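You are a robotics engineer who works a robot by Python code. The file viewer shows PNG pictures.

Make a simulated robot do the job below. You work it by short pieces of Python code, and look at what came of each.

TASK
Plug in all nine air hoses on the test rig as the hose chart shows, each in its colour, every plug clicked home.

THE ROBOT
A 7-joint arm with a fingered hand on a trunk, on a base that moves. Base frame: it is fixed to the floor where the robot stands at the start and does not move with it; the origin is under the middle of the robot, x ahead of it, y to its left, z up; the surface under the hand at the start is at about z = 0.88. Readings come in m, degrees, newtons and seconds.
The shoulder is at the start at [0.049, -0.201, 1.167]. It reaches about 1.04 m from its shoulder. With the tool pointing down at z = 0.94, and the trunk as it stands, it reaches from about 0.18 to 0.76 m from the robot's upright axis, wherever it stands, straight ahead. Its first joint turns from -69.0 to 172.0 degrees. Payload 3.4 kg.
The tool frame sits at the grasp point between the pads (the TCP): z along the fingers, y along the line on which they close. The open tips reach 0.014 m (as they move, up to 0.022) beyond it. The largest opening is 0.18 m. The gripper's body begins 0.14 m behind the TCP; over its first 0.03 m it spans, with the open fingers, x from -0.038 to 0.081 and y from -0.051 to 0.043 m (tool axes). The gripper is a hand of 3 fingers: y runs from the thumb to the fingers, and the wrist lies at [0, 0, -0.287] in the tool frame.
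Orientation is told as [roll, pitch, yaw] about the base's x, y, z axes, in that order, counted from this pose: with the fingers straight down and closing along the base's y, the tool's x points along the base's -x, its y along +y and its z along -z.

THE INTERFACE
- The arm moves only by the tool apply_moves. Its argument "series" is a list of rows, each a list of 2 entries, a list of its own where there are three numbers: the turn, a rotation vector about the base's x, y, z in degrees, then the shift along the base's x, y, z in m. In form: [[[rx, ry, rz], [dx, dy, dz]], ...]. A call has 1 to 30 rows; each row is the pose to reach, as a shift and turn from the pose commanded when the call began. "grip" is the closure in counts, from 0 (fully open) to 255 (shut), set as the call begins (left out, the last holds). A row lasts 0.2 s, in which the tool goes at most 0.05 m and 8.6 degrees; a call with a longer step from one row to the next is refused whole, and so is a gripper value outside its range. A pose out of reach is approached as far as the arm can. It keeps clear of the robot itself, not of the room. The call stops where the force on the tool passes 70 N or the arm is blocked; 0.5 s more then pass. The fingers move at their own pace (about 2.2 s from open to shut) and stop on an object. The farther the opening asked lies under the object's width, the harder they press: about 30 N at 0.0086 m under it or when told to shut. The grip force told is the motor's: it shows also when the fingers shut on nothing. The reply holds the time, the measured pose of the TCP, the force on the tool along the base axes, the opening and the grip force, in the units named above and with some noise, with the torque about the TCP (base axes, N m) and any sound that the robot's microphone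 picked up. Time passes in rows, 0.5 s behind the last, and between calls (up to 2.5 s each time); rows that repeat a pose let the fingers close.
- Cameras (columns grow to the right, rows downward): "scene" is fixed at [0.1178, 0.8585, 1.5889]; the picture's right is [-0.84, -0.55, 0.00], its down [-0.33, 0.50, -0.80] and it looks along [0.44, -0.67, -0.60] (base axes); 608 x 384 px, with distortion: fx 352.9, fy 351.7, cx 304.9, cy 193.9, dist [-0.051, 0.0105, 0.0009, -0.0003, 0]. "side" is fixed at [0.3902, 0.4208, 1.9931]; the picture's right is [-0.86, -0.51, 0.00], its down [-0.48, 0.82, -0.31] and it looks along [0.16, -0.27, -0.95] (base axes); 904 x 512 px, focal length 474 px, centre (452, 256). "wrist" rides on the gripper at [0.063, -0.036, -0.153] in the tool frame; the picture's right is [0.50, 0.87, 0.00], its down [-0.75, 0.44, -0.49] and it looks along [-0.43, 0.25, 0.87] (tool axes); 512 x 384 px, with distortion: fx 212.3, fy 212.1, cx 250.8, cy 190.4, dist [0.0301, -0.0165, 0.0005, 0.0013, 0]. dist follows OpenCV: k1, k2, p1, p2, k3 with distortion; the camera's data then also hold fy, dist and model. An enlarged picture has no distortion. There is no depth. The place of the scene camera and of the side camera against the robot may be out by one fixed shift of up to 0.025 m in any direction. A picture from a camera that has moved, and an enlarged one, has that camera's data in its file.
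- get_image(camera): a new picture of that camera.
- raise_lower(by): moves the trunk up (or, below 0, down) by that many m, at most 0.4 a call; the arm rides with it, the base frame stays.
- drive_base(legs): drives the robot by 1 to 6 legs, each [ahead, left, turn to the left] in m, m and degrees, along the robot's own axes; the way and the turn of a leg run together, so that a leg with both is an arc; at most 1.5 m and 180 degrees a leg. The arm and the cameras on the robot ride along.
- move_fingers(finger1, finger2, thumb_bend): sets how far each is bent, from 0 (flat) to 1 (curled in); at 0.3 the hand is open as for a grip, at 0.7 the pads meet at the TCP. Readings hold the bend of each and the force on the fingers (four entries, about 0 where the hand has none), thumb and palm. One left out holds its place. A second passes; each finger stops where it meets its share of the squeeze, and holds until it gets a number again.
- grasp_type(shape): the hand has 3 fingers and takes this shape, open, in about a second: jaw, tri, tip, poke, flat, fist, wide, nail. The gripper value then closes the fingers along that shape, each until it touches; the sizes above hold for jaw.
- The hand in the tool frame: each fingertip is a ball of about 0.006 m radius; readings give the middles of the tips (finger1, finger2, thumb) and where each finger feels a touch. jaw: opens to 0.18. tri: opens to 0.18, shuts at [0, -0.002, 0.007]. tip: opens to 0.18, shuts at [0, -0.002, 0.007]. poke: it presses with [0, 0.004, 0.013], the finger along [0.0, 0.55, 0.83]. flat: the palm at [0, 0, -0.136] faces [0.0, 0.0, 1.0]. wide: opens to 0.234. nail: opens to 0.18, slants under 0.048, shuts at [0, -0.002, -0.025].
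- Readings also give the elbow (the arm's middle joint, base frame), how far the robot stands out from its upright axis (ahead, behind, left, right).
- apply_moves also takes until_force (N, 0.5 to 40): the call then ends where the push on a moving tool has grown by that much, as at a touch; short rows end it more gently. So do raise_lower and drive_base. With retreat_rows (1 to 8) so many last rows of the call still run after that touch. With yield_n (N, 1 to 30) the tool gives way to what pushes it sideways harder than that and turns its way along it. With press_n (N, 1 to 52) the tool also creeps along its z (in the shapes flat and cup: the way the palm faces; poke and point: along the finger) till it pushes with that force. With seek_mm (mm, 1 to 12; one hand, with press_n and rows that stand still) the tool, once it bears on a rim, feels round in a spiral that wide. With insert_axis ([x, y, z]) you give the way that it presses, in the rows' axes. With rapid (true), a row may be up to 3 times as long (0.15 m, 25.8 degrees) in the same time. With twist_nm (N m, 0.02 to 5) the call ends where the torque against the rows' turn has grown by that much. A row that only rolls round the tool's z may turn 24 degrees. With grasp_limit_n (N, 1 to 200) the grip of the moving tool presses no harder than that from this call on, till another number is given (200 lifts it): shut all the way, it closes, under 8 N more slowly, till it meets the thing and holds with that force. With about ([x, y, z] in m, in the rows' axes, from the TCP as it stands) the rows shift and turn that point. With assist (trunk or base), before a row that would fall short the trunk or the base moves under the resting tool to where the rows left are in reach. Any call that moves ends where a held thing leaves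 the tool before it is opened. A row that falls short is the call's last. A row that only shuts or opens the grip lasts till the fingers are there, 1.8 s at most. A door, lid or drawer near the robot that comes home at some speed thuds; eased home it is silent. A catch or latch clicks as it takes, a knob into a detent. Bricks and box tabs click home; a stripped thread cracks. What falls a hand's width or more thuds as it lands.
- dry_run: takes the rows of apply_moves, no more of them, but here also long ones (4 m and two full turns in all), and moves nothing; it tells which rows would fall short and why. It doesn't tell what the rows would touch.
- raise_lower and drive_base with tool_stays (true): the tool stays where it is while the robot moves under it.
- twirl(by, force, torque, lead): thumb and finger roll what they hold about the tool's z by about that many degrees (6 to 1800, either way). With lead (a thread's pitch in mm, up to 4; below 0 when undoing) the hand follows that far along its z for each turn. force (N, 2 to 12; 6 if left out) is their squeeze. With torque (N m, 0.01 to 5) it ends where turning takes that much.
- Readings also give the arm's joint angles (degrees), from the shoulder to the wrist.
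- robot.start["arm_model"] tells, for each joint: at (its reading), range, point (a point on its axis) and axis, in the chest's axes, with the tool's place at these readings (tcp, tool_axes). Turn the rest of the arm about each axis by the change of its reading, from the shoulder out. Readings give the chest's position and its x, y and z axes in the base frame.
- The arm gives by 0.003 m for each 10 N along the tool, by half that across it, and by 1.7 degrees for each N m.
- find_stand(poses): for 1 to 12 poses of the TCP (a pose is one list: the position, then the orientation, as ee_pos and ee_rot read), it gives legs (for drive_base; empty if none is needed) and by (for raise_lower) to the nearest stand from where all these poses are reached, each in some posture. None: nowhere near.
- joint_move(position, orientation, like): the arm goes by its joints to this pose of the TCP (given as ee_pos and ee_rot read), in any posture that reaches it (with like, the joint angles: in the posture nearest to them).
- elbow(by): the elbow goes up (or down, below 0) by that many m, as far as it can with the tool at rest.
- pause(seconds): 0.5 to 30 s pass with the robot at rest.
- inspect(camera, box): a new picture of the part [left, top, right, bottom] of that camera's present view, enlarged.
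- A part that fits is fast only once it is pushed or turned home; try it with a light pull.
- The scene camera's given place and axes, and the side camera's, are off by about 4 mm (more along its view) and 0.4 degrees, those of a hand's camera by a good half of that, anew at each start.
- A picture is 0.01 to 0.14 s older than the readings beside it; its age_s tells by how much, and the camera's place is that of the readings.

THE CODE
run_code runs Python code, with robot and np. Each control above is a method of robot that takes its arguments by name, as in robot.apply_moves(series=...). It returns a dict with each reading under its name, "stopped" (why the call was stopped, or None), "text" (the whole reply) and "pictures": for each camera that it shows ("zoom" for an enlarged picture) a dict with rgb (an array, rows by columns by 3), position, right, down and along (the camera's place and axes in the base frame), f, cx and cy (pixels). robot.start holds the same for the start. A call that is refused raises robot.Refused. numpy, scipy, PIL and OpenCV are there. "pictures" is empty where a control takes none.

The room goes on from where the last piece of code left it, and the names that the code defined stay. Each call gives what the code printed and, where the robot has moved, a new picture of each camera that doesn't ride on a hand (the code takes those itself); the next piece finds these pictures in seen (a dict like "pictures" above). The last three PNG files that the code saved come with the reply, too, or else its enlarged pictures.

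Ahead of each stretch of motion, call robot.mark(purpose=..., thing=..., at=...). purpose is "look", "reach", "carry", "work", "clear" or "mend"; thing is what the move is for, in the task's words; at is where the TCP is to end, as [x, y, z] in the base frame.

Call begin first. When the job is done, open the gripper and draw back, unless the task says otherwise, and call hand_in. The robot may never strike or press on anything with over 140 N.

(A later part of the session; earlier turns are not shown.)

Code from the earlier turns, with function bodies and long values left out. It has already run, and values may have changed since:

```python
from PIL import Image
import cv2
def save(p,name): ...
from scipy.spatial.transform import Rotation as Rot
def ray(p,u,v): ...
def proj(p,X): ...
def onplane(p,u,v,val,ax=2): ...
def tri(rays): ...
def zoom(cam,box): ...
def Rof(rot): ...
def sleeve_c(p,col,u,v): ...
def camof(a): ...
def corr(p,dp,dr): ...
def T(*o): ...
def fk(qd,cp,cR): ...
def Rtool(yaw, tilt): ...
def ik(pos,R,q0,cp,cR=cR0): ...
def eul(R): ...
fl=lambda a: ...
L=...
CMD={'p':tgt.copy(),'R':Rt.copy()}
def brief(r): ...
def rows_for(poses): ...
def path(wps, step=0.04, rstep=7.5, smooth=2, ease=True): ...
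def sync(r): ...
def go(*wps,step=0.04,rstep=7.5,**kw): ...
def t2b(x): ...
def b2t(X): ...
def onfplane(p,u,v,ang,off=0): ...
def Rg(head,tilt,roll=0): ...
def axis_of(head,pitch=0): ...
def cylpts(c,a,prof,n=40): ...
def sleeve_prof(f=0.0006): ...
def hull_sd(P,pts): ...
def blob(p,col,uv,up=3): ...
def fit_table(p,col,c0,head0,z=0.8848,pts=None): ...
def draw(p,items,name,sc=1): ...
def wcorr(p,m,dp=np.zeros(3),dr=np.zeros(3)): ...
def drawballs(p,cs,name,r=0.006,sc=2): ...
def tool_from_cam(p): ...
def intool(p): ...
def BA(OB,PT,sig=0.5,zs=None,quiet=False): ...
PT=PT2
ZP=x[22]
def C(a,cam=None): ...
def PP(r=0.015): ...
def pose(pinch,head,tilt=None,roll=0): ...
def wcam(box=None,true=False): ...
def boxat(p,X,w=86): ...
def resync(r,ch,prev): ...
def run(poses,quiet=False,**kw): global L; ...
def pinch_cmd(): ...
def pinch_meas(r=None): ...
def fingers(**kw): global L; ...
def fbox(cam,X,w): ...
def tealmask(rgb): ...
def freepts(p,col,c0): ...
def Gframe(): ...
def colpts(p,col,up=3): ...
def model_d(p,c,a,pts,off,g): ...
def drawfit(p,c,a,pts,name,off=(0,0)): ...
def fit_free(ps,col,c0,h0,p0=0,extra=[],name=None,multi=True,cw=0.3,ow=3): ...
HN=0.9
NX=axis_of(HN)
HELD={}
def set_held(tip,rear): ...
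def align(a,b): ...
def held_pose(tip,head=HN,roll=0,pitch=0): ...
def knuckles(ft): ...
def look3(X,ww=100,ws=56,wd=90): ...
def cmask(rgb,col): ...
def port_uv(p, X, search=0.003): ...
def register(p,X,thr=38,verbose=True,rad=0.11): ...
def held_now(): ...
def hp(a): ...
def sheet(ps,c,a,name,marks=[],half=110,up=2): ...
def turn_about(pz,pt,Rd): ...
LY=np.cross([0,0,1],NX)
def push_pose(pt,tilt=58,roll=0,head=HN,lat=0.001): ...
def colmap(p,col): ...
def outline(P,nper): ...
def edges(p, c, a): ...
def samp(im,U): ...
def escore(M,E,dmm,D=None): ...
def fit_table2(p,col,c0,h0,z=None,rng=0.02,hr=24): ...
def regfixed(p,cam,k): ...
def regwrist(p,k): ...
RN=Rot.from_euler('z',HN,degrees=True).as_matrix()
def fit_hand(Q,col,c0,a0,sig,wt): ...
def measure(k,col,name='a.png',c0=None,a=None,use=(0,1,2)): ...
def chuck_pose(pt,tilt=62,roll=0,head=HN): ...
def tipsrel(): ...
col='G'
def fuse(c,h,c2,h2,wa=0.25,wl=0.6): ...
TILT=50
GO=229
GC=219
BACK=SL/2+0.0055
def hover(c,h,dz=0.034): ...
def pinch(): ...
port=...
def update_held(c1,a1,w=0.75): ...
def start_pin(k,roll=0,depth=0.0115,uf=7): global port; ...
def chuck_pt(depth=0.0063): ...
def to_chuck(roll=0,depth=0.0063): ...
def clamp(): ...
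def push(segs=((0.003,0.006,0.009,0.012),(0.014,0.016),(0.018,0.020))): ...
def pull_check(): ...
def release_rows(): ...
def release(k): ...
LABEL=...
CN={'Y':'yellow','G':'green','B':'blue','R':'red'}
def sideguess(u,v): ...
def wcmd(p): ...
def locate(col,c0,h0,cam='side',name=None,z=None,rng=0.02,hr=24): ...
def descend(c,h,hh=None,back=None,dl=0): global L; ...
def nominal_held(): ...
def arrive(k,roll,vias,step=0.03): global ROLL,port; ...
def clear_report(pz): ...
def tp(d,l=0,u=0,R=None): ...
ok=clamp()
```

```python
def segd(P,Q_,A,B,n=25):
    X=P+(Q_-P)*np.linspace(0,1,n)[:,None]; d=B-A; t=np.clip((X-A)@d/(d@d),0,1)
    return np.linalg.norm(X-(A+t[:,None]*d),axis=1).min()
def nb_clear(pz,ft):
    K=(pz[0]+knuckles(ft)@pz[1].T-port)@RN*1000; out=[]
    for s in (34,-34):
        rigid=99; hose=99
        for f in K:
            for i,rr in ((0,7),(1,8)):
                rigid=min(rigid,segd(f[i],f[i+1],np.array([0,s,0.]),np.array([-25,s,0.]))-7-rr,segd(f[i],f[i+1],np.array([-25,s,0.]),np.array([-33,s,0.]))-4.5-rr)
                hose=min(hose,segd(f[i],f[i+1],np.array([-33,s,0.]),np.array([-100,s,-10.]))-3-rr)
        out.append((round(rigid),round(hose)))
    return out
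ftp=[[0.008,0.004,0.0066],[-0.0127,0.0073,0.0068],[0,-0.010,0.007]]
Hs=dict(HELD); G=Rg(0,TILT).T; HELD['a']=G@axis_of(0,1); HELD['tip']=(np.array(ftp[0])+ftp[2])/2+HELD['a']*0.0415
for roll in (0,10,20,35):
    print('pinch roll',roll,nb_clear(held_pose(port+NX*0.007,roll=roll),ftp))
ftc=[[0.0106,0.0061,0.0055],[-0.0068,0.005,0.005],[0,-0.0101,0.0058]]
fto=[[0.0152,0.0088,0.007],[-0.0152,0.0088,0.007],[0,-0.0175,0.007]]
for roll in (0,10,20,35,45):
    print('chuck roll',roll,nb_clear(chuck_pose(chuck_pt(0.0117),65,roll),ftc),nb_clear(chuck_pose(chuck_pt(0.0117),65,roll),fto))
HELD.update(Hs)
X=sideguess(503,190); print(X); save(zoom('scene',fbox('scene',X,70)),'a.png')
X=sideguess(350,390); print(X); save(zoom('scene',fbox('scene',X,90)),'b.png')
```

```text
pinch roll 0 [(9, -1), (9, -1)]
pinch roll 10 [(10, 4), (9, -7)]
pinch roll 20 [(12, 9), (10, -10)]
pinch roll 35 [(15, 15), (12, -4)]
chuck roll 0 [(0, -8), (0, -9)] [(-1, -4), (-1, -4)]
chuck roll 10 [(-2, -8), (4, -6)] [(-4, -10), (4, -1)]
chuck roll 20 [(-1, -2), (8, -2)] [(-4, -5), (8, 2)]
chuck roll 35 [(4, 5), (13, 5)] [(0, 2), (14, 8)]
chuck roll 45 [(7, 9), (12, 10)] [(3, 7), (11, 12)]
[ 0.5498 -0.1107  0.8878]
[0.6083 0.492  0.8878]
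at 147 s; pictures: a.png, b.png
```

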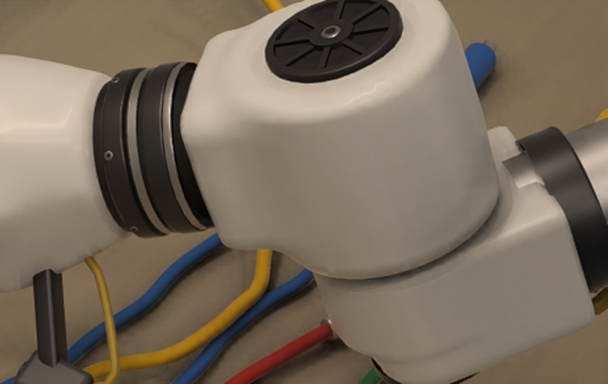

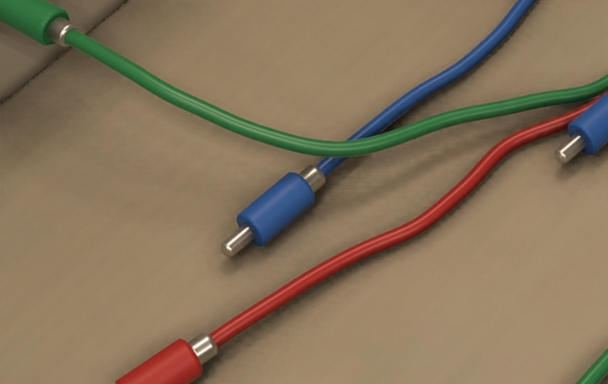

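```python
def cmask(p,c):
    im=np.asarray(p['rgb']).astype(np.uint8); hsv=cv2.cvtColor(im,cv2.COLOR_RGB2HSV).astype(int); H,S_,V=hsv[...,0],hsv[...,1],hsv[...,2]
    if c=='G': return (H>50)&(H<80)&(S_>90)&(V>25)
    if c=='B': return (H>100)&(H<120)&(S_>90)&(V>25)
    if c=='R': return ((H<6)|(H>170))&(S_>120)&(V>30)
    if c=='Y': return (H>14)&(H<30)&(S_>175)&(V>50)
def hoses3d(X,half=0.07,cols='GBRY',name='a.png',zmax=0.935,marks=[]):
    ps=[C(zoom('scene',fbox('scene',X,half*1150)),'scene'),C(zoom('side',fbox('side',X,half*2000)),'side')]
    xs=np.arange(-half,half,0.001); zs=np.arange(0.882,zmax,0.001)
    Gx,Gy,Gz=np.meshgrid(X[0]+xs,X[1]+xs,zs,indexing='ij'); P=np.stack([Gx,Gy,Gz],-1).reshape(-1,3)
    uv=[np.round(proj(p,P)).astype(int) for p in ps]; out={}
    sc=6; n=len(xs); img=np.full((n*sc,n*sc,3),235,np.uint8)
    COL={'G':(20,150,50),'B':(30,80,220),'R':(210,30,30),'Y':(220,170,0)}
    txt=[]
    for c in cols:
        val=np.ones(len(P))*99
        for p,w in zip(ps,uv):
            m=cmask(p,c).astype(np.uint8); m=cv2.morphologyEx(m,cv2.MORPH_CLOSE,np.ones((5,5),np.uint8)); dt=cv2.distanceTransform(m,cv2.DIST_L2,3)
            ok=(w[:,0]>=0)&(w[:,0]<m.shape[1])&(w[:,1]>=0)&(w[:,1]<m.shape[0]); v=np.zeros(len(P)); v[ok]=dt[w[ok,1],w[ok,0]]*np.linalg.norm(X-p['position'])/p['f']*1000
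            val=np.minimum(val,v)
        V=val.reshape(Gx.shape); best=V.max(2); zb=zs[V.argmax(2)]; out[c]=(best,zb)
        M=np.kron(best[::-1,::-1]>0.8,np.ones((sc,sc)))>0; img[M]=COL[c]
        pts=np.argwhere(best>1.5); pts=pts[np.argsort(-best[pts[:,0],pts[:,1]])]; kept=[]
        for q in pts:
            if all(np.hypot(*(q-w))>13 for w in kept):
                kept.append(q); txt.append((((n-1-q[1])*sc+8,(n-1-q[0])*sc),'%d'%round((zb[q[0],q[1]]-0.881)*1000)))
    for o,t in txt: cv2.putText(img,t,(int(o[0]),int(o[1])),cv2.FONT_HERSHEY_SIMPLEX,0.5,(0,0,0),1,cv2.LINE_AA)
    for g in np.arange(-0.4,0.9,0.02):
        i=int(round((n-1-(g-X[0]+half)*1000)*sc)); j=int(round((n-1-(g-X[1]+half)*1000)*sc))
        if 0<=i<n*sc: img[i,::4]=150; cv2.putText(img,'x%.2f'%g,(2,i-2),cv2.FONT_HERSHEY_SIMPLEX,0.4,(90,90,90),1)
        if 0<=j<n*sc: img[::4,j]=150; cv2.putText(img,'y%.2f'%g,(j+2,12),cv2.FONT_HERSHEY_SIMPLEX,0.4,(90,90,90),1)
    for m_ in marks: cv2.circle(img,(int((n-1-(m_[1]-X[1]+half)*1000)*sc),int((n-1-(m_[0]-X[0]+half)*1000)*sc)),6*sc,(0,140,140),1)
    Image.fromarray(img).save(name); return out
cB1L,hB1L,_=locate('B',sideguess(346,395),87,'side',name='b.png')
g=cB1L-axis_of(hB1L)*BACK
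o=hoses3d(cB1L,marks=[g+axis_of(hB1L+90)*0.014,g-axis_of(hB1L+90)*0.014])
cB1R,hB1R,_=locate('B',sideguess(507,182),-105,'side',name='c.png')
```

```text
side centre [0.6102 0.5051 0.8878] d [ 0.3 -0.2] head 86.2 score 53.2
side centre [ 0.5512 -0.1337  0.8878] d [-0.5  1.9] head -100.3 score 47.0
at 147 s; pictures: b.png, a.png, c.png
```

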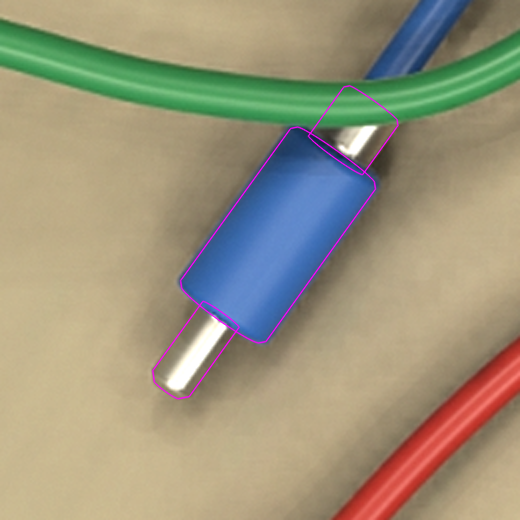

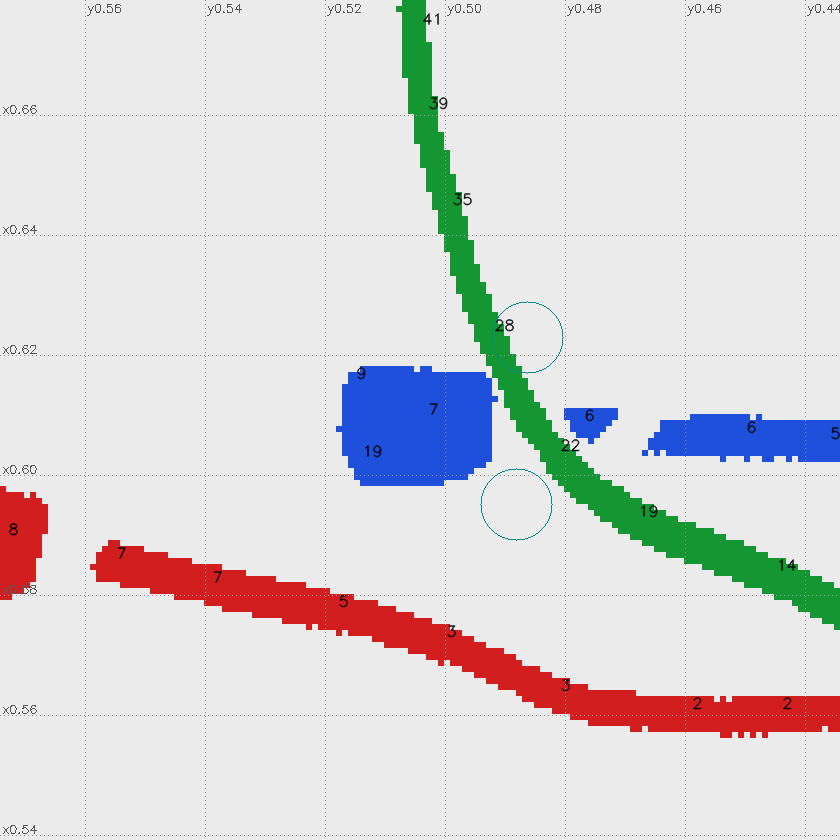

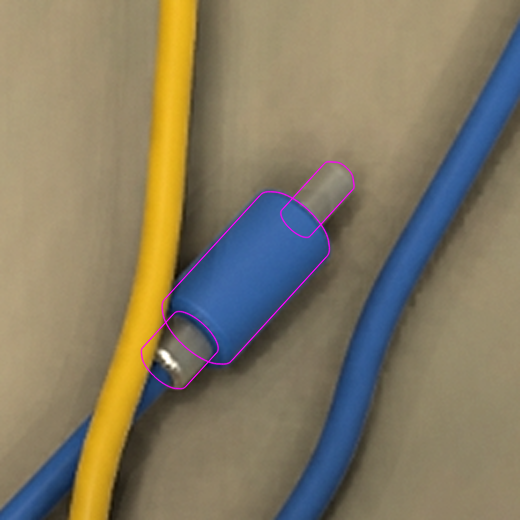

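```python
def release_rows(roll=None):
    roll=ROLL if roll is None else roll
    Rr=Rot.from_rotvec(NX*np.radians(roll)).as_matrix(); U=Rr@np.array([0,0,1.]); ax=Rr@LY
    p0=(CMD['p'].copy(),CMD['R'].copy()); b0=p0[0]+NX*0.003; rot=lambda d:Rot.from_rotvec(ax*np.radians(d)).as_matrix()
    return [(b0,p0[1]),(b0-NX*0.001,p0[1]),(b0-NX*0.005,p0[1]),turn_about((b0-NX*0.011+U*0.007,p0[1]),b0,rot(4)),turn_about((b0-NX*0.018+U*0.016+[0,0,0.012],p0[1]),b0,rot(10))]
def dry(ps):
    ps=list(ps); st=max(1,int(np.ceil(len(ps)/30))); ps=ps[st-1::st]+([ps[-1]] if len(ps)%st else [])
    t=robot.dry_run(series=rows_for(ps[:30]))['text']; ok='every row is in reach' in t
    if not ok: print(t)
    return ok
def leave_and_go(k,wps,thing,grip=GC,step=0.045):
    # let go of the seated plug and flow on to the next hover
    rr=release_rows(); sv=dict(CMD); CMD['p'],CMD['R']=rr[-1]; ps=path(wps,step=step,rstep=7.8); CMD.update(sv)
    if not dry(rr+ps): return None
    if not release(k): return None
    robot.mark(purpose='reach',thing=thing,at=fl(wps[-1][0]))
    r=run(ps,grip=grip); print('elbow',r['elbow']); return r
c,h=cB1R,hB1R
hv=pose(c+axis_of(h)*0.014+[0,0,0.036],h)
wps=[pose([0.675,0.06,0.995],-12,TILT,15),pose([0.60,-0.06,0.995],-65),hv]
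r=leave_and_go('5',wps,'blue hose plug')
c2,h2,pw=locate('B',c,h,'wrist',rng=0.005,hr=8,name='b.png'); save(pw,'c.png')
o=hoses3d(c)
```

```text
released [-0.5, 0.6, 0.7] [0.1, 0.0, 0.1, 0.0, 0.1, 0.0] None
t: 152.3; ee_pos: [0.5478, -0.146, 0.9335]; ee_rot: [30.6, -42.0, -142.2]; force: [-0.3, 0.6, -0.4]; ft_torque: [0.0, 0.01, 0.0]; width: 0.0252; grasp_force: 0.0; bend: [0.65, 0.65, 0.64]; finger forces: [0.1, 0.0, 0.0, 0.0, 0.0, 0.1]; fingertips: [[0.0165, 0.0099, 0.0068], [-0.0162, 0.0083, 0.0072], [-0.0006, -0.0187, 0.0072]]; joint angles: [105.1, 57.2, -115.4, 107.3, 64.5, -116.1, 87.4]
   >> joints allow a turn about the tool's z of: [80.0, -260.0]
elbow [0.2886, -0.126, 1.2013]
wrist centre [ 0.5524 -0.138   0.8878] d [ 1.2 -4.3] head -99.3 score 36.6
at 152 s; pictures: scene, side, b.png, c.png, a.png
```

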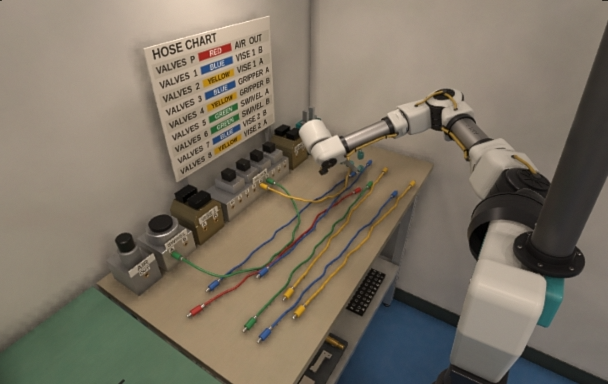

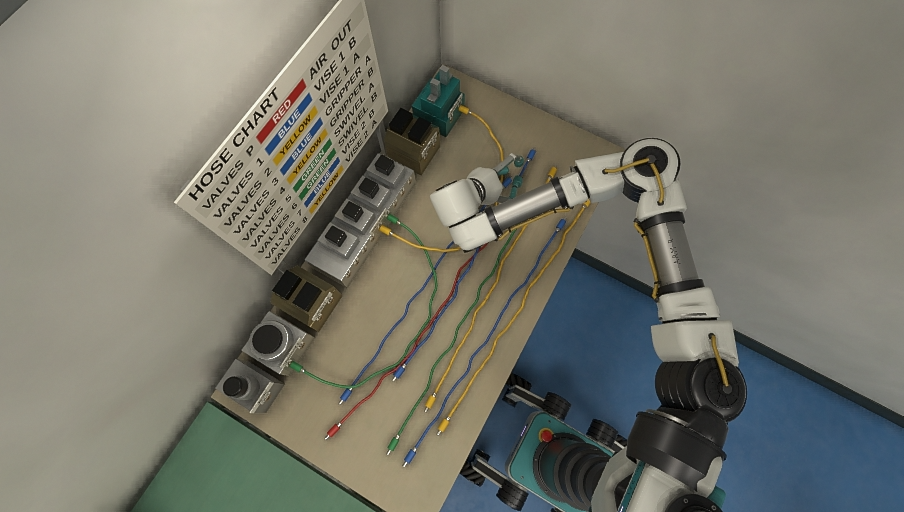

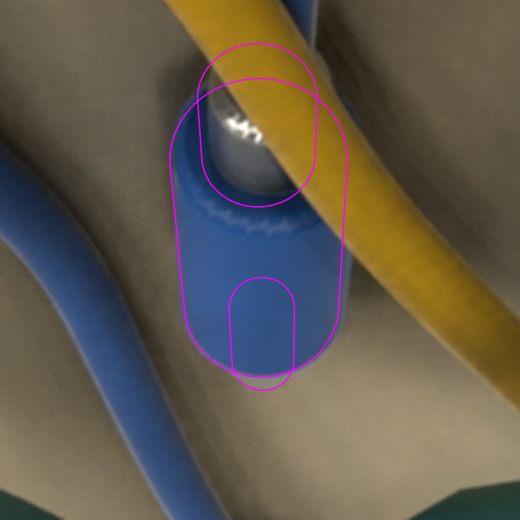

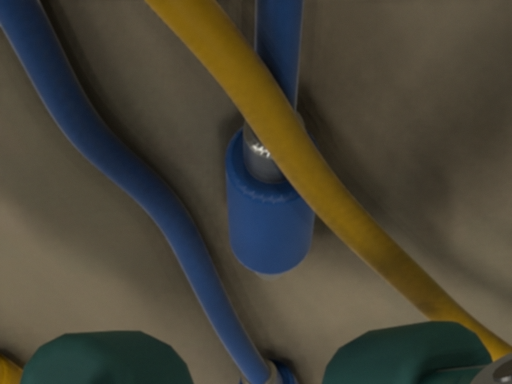

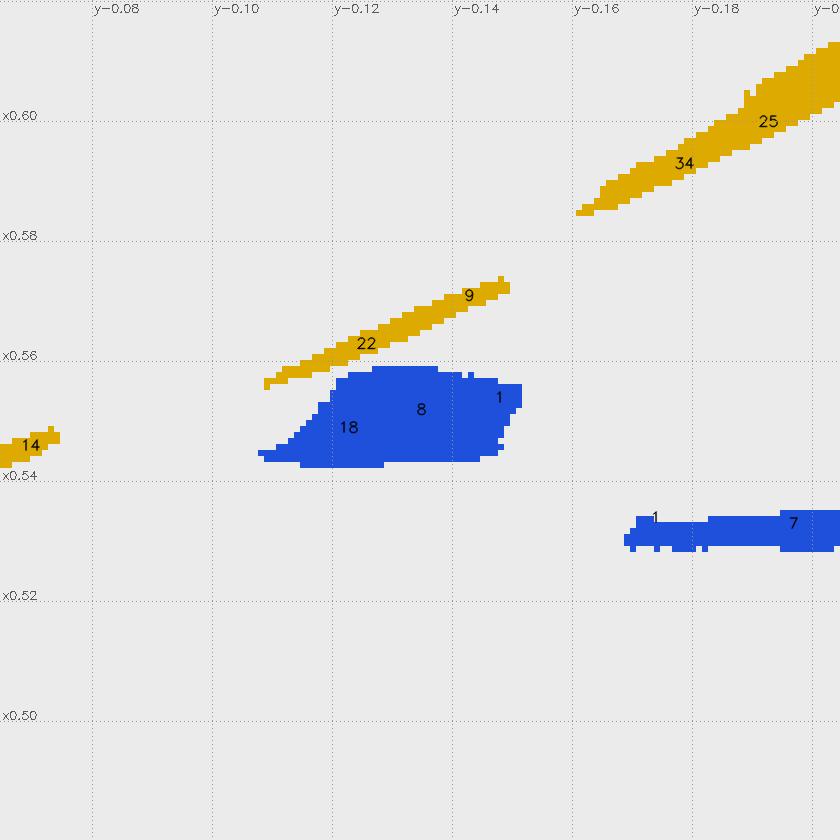

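```python
cf,hf=fuse(c,h,c2,h2,wa=0.1,wl=0.7)
A=axis_of(hf); Lf=axis_of(hf+90)
for u,v in [(20,20),(60,90),(100,150),(150,195),(185,240),(215,300),(250,365)]:
    X=onplane(pw,u,v,0.8845); print('B2',np.round([(X-cf)@A*1000,(X-cf)@Lf*1000],1))
for u,v in [(190,10),(250,90),(300,160),(350,220),(420,290)]:
    X=onplane(pw,u,v,0.902); print('Y1',np.round([(X-cf)@A*1000,(X-cf)@Lf*1000],1))
print(cf,hf)
```

```text
B2 [-37.2 -31.9]
B2 [-22.7 -29.7]
B2 [ -7.4 -26.5]
B2 [  6.3 -20.1]
B2 [ 22.5 -15.4]
B2 [ 49.4 -11.2]
B2 [88.6 -4.5]
Y1 [-60.6  -7.5]
Y1 [-47.4  -1.5]
Y1 [-32.7   4.8]
Y1 [-17.   12.6]
Y1 [ 6.9 26.5]
[ 0.5525 -0.1344  0.8878] -99.81023055640155
at 152 s; pictures: none, as the robot has not moved
```

```python
def pp(a_,z_,l_=0): 
    X=cf+A*a_/1000+Lf*l_/1000; X[2]=0.8815+z_/1000; return pose(X,hf)
robot.mark(purpose='reach',thing='blue hose plug',at=fl(pp(-18,7)[0]))
r=run([pp(19,34,0.5),pp(20,24,1),pp(17,15,1),pp(10,13,1),pp(1,12,1),pp(-8,11.5,0.5),pp(-15,11,0),pp(-18,11,0)])
c3,h3,pw=locate('B',cf,hf,'wrist',rng=0.005,hr=8,name='b.png'); save(pw,'a.png')
save(zoom('side',fbox('side',cf,90)),'c.png')
```

```text
t: 154.2; ee_pos: [0.5547, -0.1158, 0.9023]; ee_rot: [30.5, -42.1, -141.7]; force: [0.4, -0.4, 0.2]; ft_torque: [-0.01, -0.03, -0.02]; width: 0.0255; grasp_force: 0.1; bend: [0.64, 0.65, 0.64]; finger forces: [0.1, 0.1, 0.0, 0.0, 0.0, 0.0]; fingertips: [[0.0168, 0.0096, 0.0084], [-0.0162, 0.0083, 0.0072], [-0.0006, -0.0187, 0.0072]]; joint angles: [106.8, 52.5, -120.7, 107.2, 68.1, -113.0, 92.8]
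   >> joints allow a turn about the tool's z of: [80.0, -260.0]
wrist centre [ 0.5498 -0.1335  0.8878] d [-2.7  0.9] head -100.2 score 32.5
at 154 s; pictures: scene, side, b.png, a.png, c.png
```

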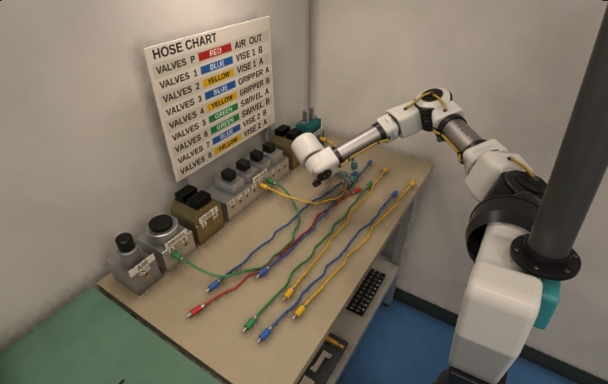

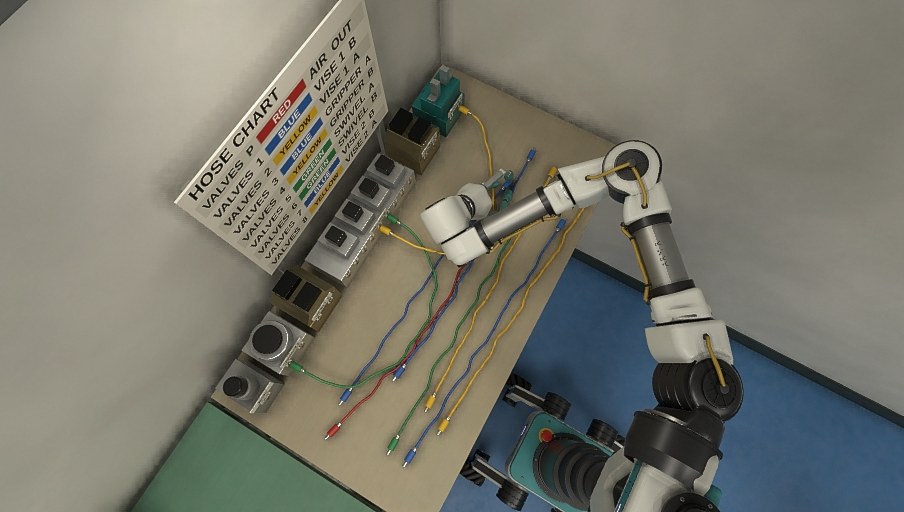

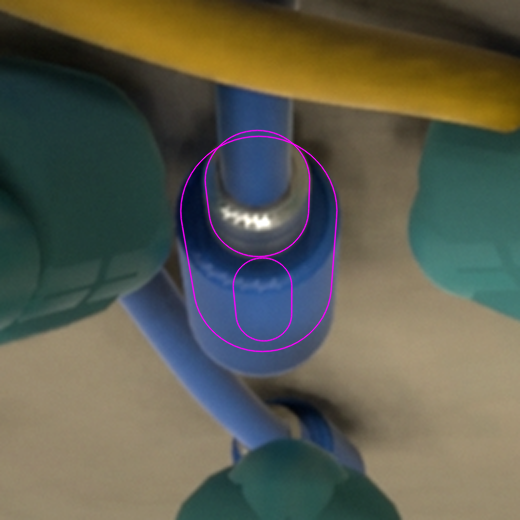

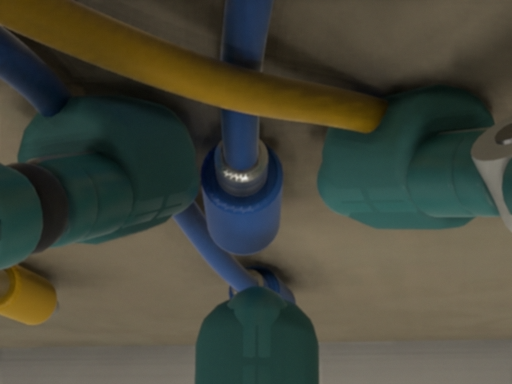

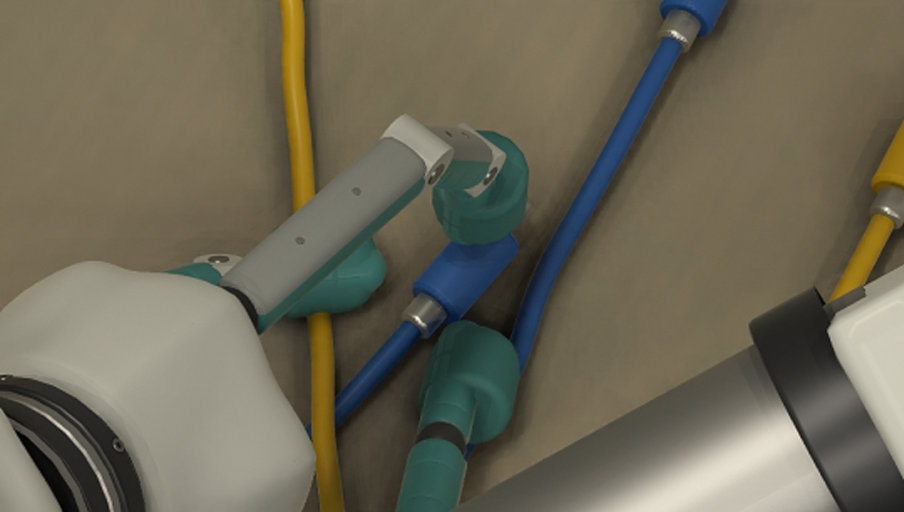

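```python
def touchdown(g,hh,zs=(0.003,0.0015,0,-0.0015,-0.003),ease=0.0008,**kw):
    r=run([pose(g+[0,0,dz],hh) for dz in zs],until_force=2.0,quiet=True,**kw); ff=r['finger forces']
    if max(ff)>0.5 or not r['stopped']:
        r=run([(CMD['p']+[0,0,ease+0.0004*max(ff)],CMD['R'])],quiet=True)
    print('down: cmd z %.4f meas'%pinch_cmd()[2],np.round((pinch_meas()-g)*1000,1),'fingers',ff,'->',r['finger forces'],r.get('touch'))
    return pinch_cmd()[2]<0.8920
cf2,hf2=fuse(cf,hf,c3,h3,wa=0.1,wl=0.95)
g=cf2-axis_of(hf2)*BACK; g[2]=0.8885
if touchdown(g,hf2,grip=GO):
    ok=pinch()
c3,h3,pw=locate('B',cf2,hf2,'wrist',rng=0.005,hr=8,name='b.png'); save(pw,'a.png')
save(zoom('side',fbox('side',cf,90)),'c.png')
```

```text
down: cmd z 0.8886 meas [0.1 1.5 0.1] fingers [0.1, 0.1, 0.0, 0.0, 0.0, 0.1] -> [0.1, 0.1, 0.0, 0.0, 0.0, 0.1] None
t: 156.8; ee_pos: [0.5536, -0.1142, 0.8984]; ee_rot: [30.5, -41.9, -141.6]; force: [1.5, -0.6, 1.5]; ft_torque: [-0.01, -0.01, -0.03]; width: 0.0023; grasp_force: 2.8; bend: [0.68, 0.66, 0.7]; finger forces: [2.9, 0.0, 0.1, 0.0, 2.8, 0.0]; fingertips: [[0.0099, 0.0061, 0.0071], [-0.0134, 0.0068, 0.0077], [-0.0003, -0.0074, 0.008]]; joint angles: [106.3, 52.7, -120.5, 107.6, 68.0, -113.0, 93.2]
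   >> mean force: [-0.2, -0.09, 0.82] | touch: [[0.0082, 0.0019, 0.0094], -, [0.0031, -0.0051, 0.0089]]
pinch: tips 16.9 mm apart, offset 2.1 OK
wrist centre [ 0.5497 -0.1435  0.8878] d [-0.1 -9.6] head -91.1 score 9.8
at 157 s; pictures: scene, side, b.png, a.png, c.png
```

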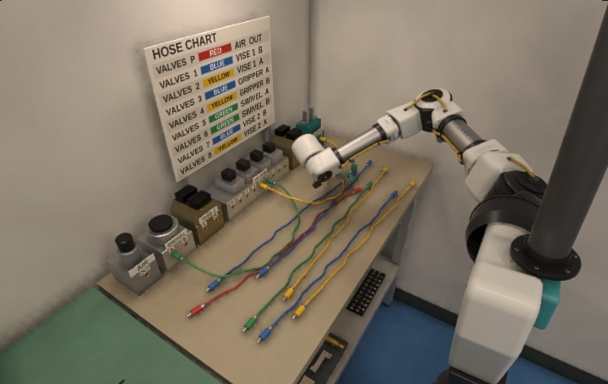

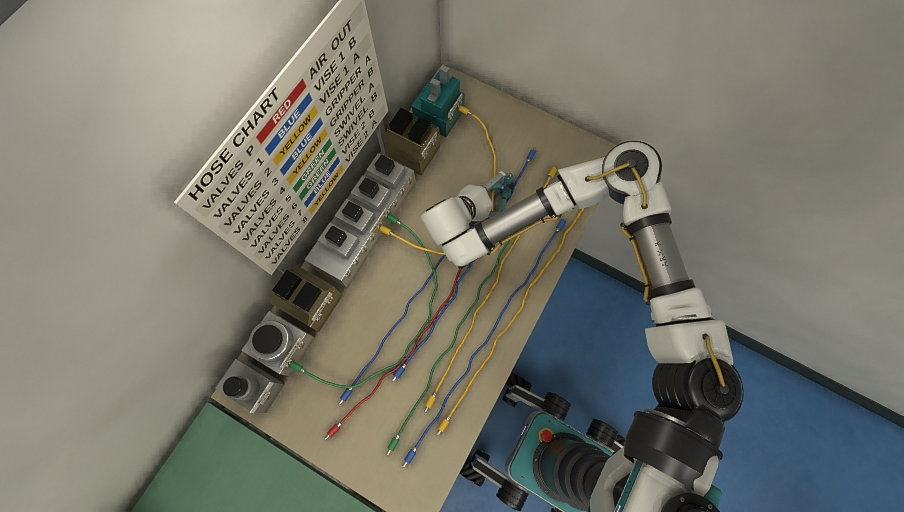

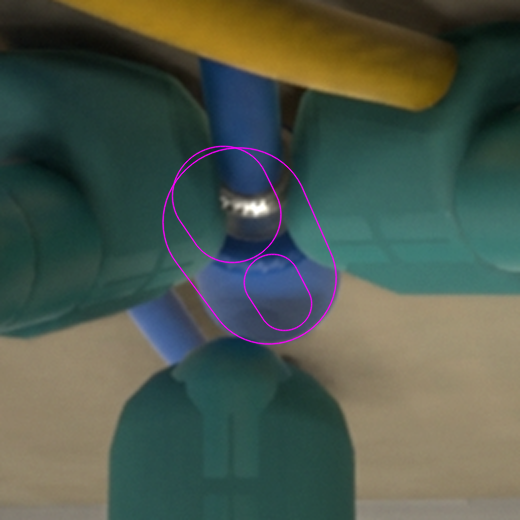

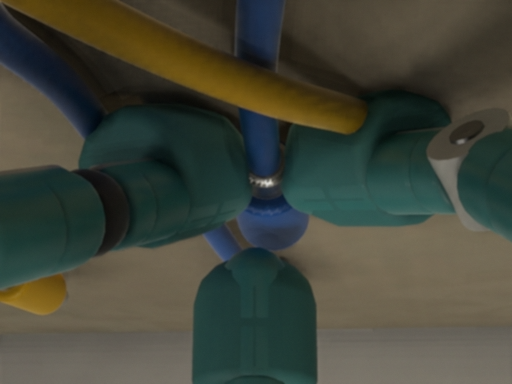

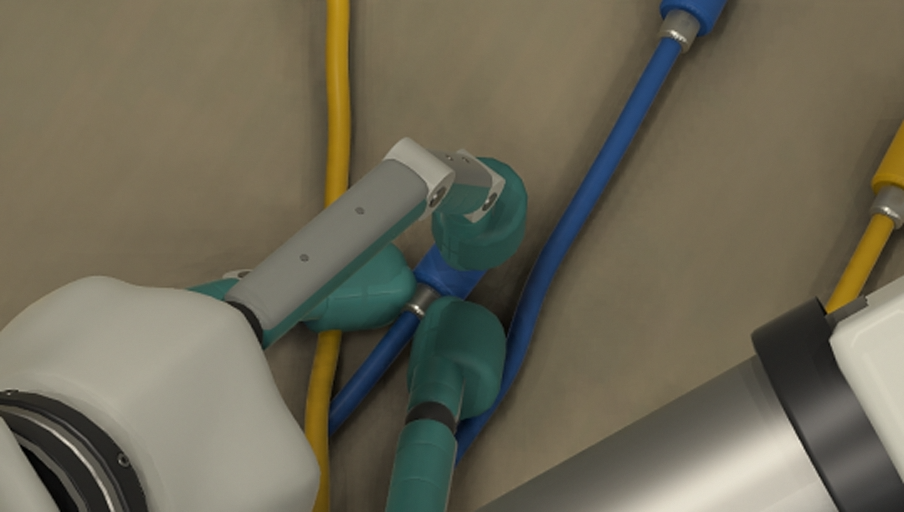

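```python
def arrive(k,roll,vias,step=0.03,lift=(0,0,0.022),short=0.016,last=(-0.035,0,0.015)):
    global port,ROLL
    port=PT[k]; ROLL=roll; nominal_held()
    robot.mark(purpose='carry',thing=CN[col]+' hose plug to '+LABEL[k],at=fl(held_pose(port,roll=roll)[0]))
    wps=[(CMD['p']+np.array(lift),CMD['R'])]+[held_pose(v[0],v[1],roll=roll*v[2]) for v in vias]+[held_pose(port+np.array(last),HN,roll),held_pose(port-NX*short,HN,roll)]
    ps=path(wps,step=step,rstep=7.5)
    if not dry(ps): return None
    r=run(ps); print('elbow',r['elbow'])
    if r['stopped']: return None
    look3(port-NX*0.033); return measure(k,col)
col='B'; k='GA'
res=arrive(k,0,[([0.548,-0.205,0.910],-92,0),([0.575,-0.252,0.935],-65,0),([0.635,-0.250,0.958],-25,0),([0.690,-0.208,0.955],-2,1)],lift=A*0.012+np.array([0,0,0.012]),step=0.025)
if res: c1,a1,Q=res
```

```text
t: 159.5; ee_pos: [0.5779, -0.2232, 0.9558]; ee_rot: [29.4, -40.9, -83.3]; force: [0.4, -0.3, -0.8]; ft_torque: [0.02, 0.0, 0.0]; width: 0.0022; grasp_force: 0.0; bend: [0.68, 0.66, 0.69]; finger forces: [0.1, 0.0, 0.0, 0.0, 0.0, 0.0]; fingertips: [[0.0104, 0.0055, 0.0069], [-0.0134, 0.0068, 0.0077], [0.0002, -0.0091, 0.0069]]; joint angles: [114.4, 92.3, -120.2, 124.8, 33.0, -74.0, 27.1]
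   >> joints allow a turn about the tool's z of: [140.0, -200.0] | stopped in row 12: the held thing left the tool; the commanded pose is now the measured one
elbow [0.0757, -0.207, 1.1581]
at 160 s; pictures: scene, side
```

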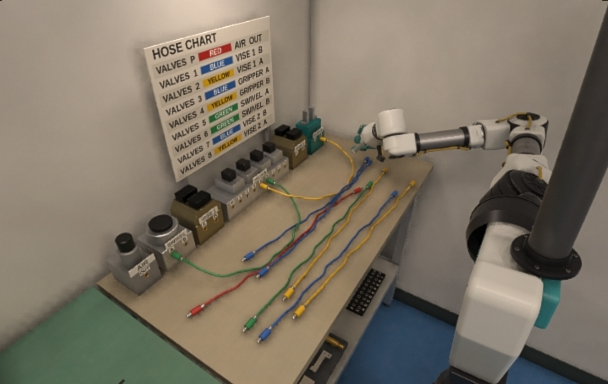

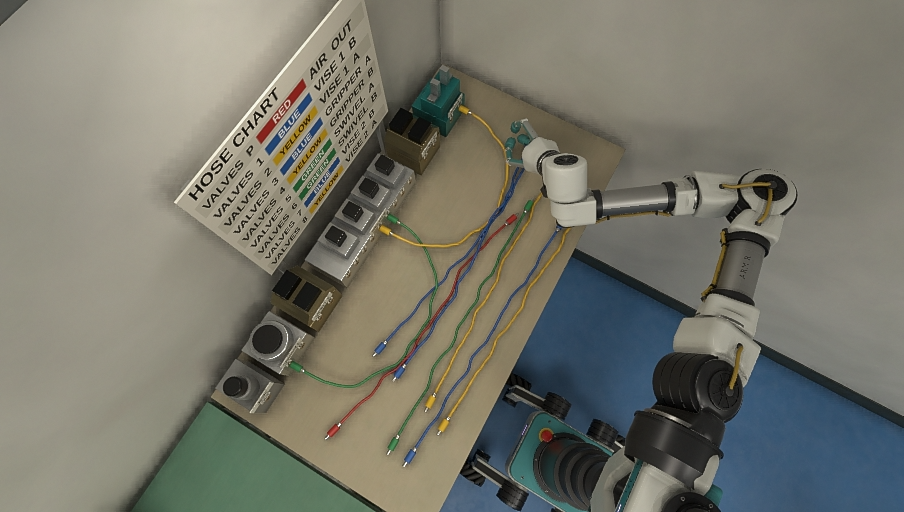

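```python
X=np.array([0.55,-0.22,0.888])
save(zoom('scene',fbox('scene',X,70)),'a.png'); save(zoom('side',fbox('side',X,130)),'b.png'); save(wcam(),'c.png')
```

```text
at 160 s; pictures: a.png, b.png, c.png
```

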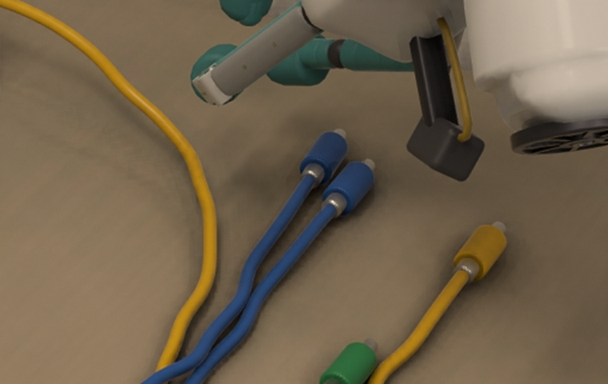

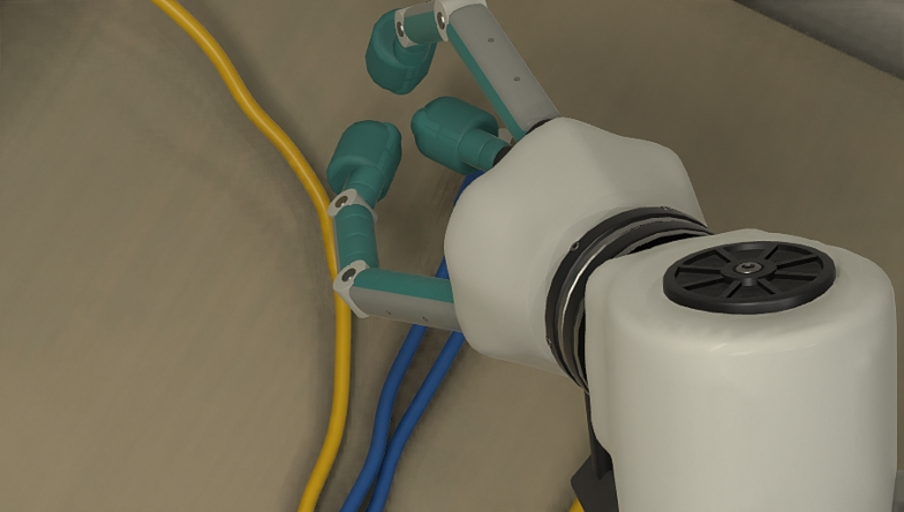

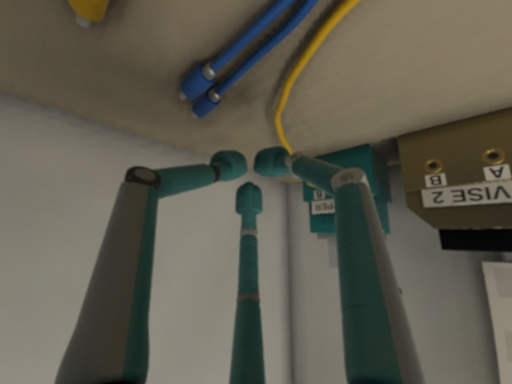

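```python
fn=pinch.__code__.co_filename; print(fn, arrive.__code__.co_filename, clamp.__code__.co_filename, chuck_pose.__code__.co_filename, start_pin.__code__.co_filename)
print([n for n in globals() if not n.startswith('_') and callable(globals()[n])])
```

```text
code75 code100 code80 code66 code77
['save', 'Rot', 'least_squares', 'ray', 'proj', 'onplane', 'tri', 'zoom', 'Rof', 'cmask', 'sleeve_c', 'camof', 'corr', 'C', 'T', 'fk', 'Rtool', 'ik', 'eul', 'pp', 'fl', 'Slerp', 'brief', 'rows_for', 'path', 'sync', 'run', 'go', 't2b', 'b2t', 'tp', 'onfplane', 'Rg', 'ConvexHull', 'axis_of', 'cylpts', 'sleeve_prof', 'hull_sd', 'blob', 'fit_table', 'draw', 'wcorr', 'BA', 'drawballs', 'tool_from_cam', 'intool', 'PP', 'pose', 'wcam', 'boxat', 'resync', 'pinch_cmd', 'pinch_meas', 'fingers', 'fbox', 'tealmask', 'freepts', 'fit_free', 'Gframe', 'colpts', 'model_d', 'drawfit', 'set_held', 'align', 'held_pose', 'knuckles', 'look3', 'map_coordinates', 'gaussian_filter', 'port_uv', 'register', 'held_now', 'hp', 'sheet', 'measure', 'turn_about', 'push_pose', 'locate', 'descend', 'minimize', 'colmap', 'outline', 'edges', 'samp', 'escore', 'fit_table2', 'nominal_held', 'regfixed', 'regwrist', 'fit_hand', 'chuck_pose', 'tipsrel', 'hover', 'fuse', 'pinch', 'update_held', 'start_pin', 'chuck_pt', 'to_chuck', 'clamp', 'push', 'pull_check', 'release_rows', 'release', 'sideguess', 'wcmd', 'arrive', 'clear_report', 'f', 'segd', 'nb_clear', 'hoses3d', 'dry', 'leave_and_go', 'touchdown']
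at 160 s; pictures: none, as the robot has not moved
```

```python
import linecache,re
pw=wcmd(wcam())
g1=onplane(pw,205,105,ZP); g2=onplane(pw,196,83,ZP); print(g1,g2)
cA,hA,_=locate('B',g1,-97,'scene',rng=0.006,name='a.png')
cB,hB,_=locate('B',g2,-97,'scene',rng=0.006,name='b.png')
cA2,hA2,_=locate('B',cA,hA,'wrist',rng=0.006,hr=12,name='c.png')
cB2,hB2,_=locate('B',cB,hB,'wrist',rng=0.006,hr=12)
r=robot.get_image(camera='wrist'); print(r.keys())
```

```text
[ 0.5565 -0.2582  0.8878] [ 0.535  -0.2399  0.8878]
scene centre [ 0.5547 -0.2532  0.8878] d [-1.9  5. ] head -83.1 score 45.0
scene centre [ 0.5346 -0.236   0.8878] d [-0.4  4. ] head -87.9 score 40.9
wrist centre [ 0.556  -0.2566  0.8878] d [ 1.3 -3.4] head -84.3 score 47.8
wrist centre [ 0.5358 -0.2393  0.8878] d [ 1.2 -3.4] head -90.0 score 39.3
dict_keys(['stopped', 'text', 'taken', 'pictures'])
at 160 s; pictures: a.png, b.png, c.png
```

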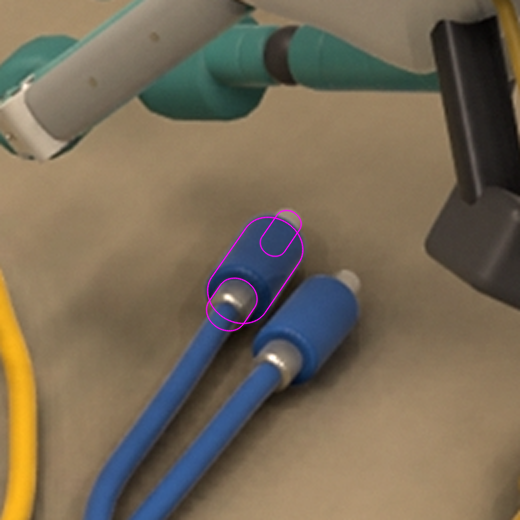

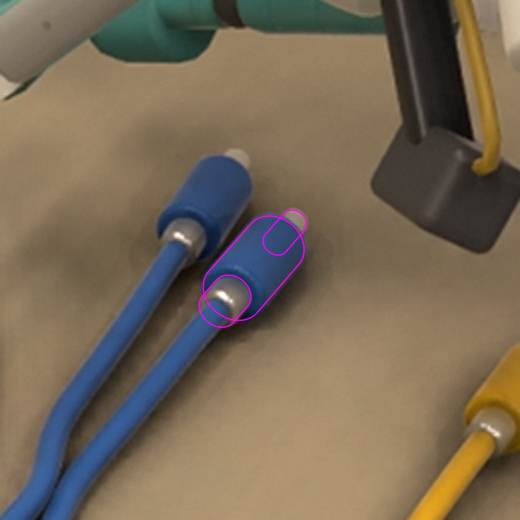

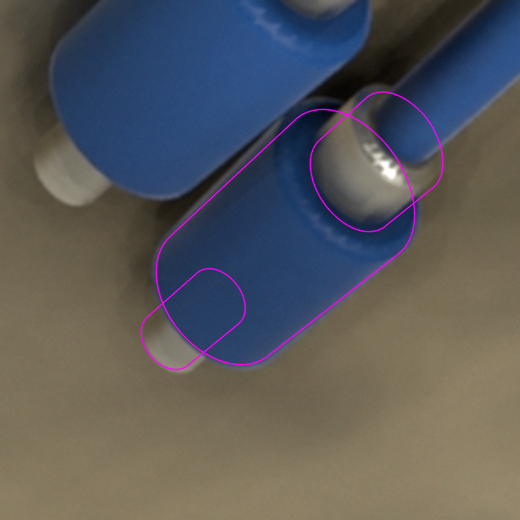

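```python
hh=-85
def at(x,y,z,h=None,roll=0): return pose([x,y,0.8815+z/1000],hh if h is None else h,TILT,roll)
x0=0.5428+0.0131
robot.mark(purpose='mend',thing='blue hose plug',at=fl(at(0.572,-0.236,7)[0]))
r=go(at(0.566,-0.220,62,-62),at(x0,-0.213,30),step=0.02,grip=GO)
pw=wcmd(wcam(boxat(wcmd(wcam()),np.array([0.545,-0.22,0.888]),130)))
im=np.asarray(pw['rgb']).copy()
for X in ([0.5428,-0.213,0.887],[0.5428,-0.205,0.887],[0.5428,-0.221,0.887]):
    u,v=proj(pw,np.array(X)); cv2.drawMarker(im,(int(u),int(v)),(0,255,255),cv2.MARKER_CROSS,11,1)
Image.fromarray(im).save('a.png')
cA2,hA2,_=locate('B',cA,hA,'wrist',rng=0.005,hr=8); cB2,hB2,_=locate('B',cB,hB,'wrist',rng=0.005,hr=8)
print(np.round(np.array(L['ee_pos'])+np.array(L['fingertips'])@Rof(L['ee_rot']).T,4))
```

```text
t: 161.5; ee_pos: [0.5568, -0.2119, 0.9221]; ee_rot: [30.8, -41.7, -127.4]; force: [-0.2, 0.1, 0.1]; ft_torque: [0.01, 0.03, -0.02]; width: 0.0182; grasp_force: 0.0; bend: [0.66, 0.66, 0.65]; finger forces: [0.1, 0.0, 0.1, 0.0, 0.0, 0.1]; fingertips: [[0.0135, 0.0081, 0.0068], [-0.0134, 0.0068, 0.0077], [0.0008, -0.0163, 0.0081]]; joint angles: [106.9, 68.6, -119.5, 112.6, 48.4, -104.8, 70.7]
   >> joints allow a turn about the tool's z of: [100.0, -240.0]
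wrist centre [ 0.5556 -0.2539  0.8878] d [ 0.9 -0.7] head -81.9 score 45.8
wrist centre [ 0.5353 -0.2354  0.8878] d [0.7 0.6] head -86.5 score 27.4
[[ 0.5705 -0.2111  0.9119]
 [ 0.5572 -0.2274  0.9287]
 [ 0.5432 -0.2135  0.9101]]
at 161 s; pictures: scene, side, a.png
```

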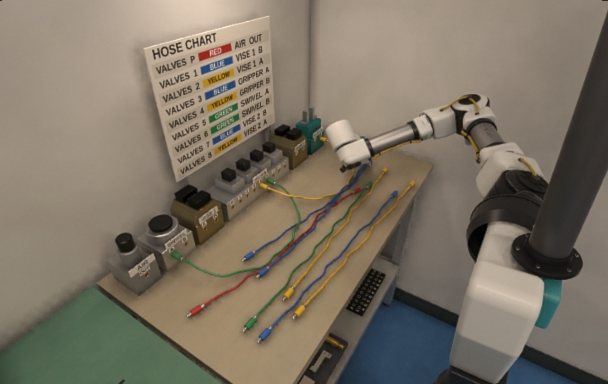

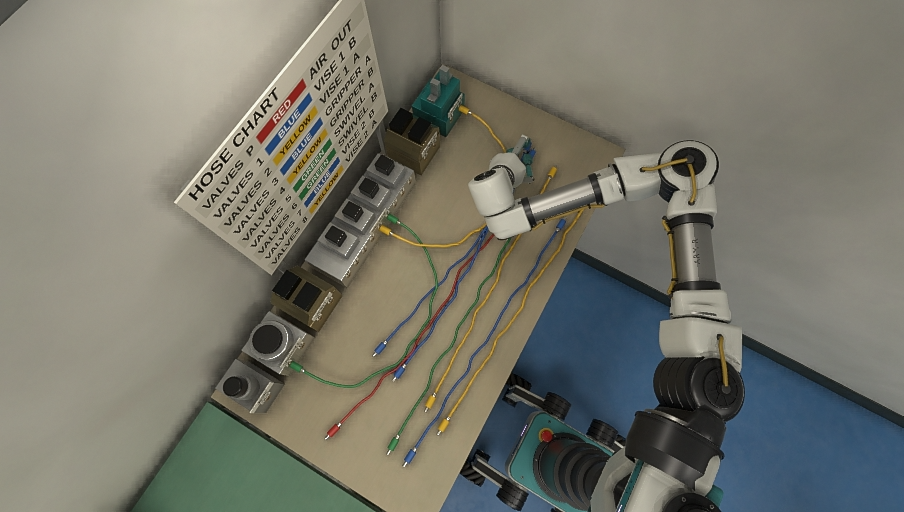

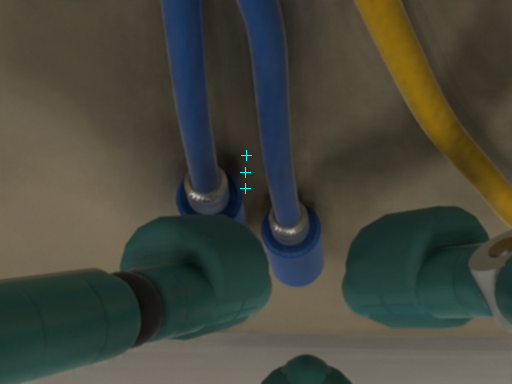

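```python
x0=0.5555
r=run([at(x0,-0.213,21),at(x0,-0.213,14.5),at(x0+0.002,-0.213,12.2),at(x0+0.007,-0.2135,10.8),at(x0+0.014,-0.215,10),at(x0+0.0205,-0.218,10),at(x0+0.020,-0.225,11),at(x0+0.0185,-0.231,11.5)])
c3,h3,pw=locate('B',np.array([0.573,-0.253,ZP]),-84,'wrist',rng=0.012,hr=16,name='b.png'); save(pw,'a.png')
c4,h4,ps_=locate('B',c3,h3,'side',rng=0.006,hr=10,name='c.png')
```

```text
t: 163.6; ee_pos: [0.5746, -0.231, 0.9023]; ee_rot: [30.7, -41.7, -127.2]; force: [-0.3, 0.6, 0.3]; ft_torque: [-0.02, -0.01, 0.02]; width: 0.0159; grasp_force: 0.1; bend: [0.66, 0.66, 0.67]; finger forces: [0.0, 0.1, 0.0, 0.0, 0.0, 0.0]; fingertips: [[0.0135, 0.0081, 0.0068], [-0.0134, 0.0068, 0.0077], [0.0002, -0.0158, 0.009]]; joint angles: [105.5, 67.0, -121.1, 107.0, 47.7, -100.0, 69.5]
   >> joints allow a turn about the tool's z of: [110.0, -240.0]
wrist centre [ 0.5721 -0.2644  0.8878] d [ -0.9 -11.4] head -83.7 score 31.5
side centre [ 0.5703 -0.2614  0.8878] d [-1.8  3. ] head -84.5 score 36.2
at 164 s; pictures: scene, side, b.png, a.png, c.png
```

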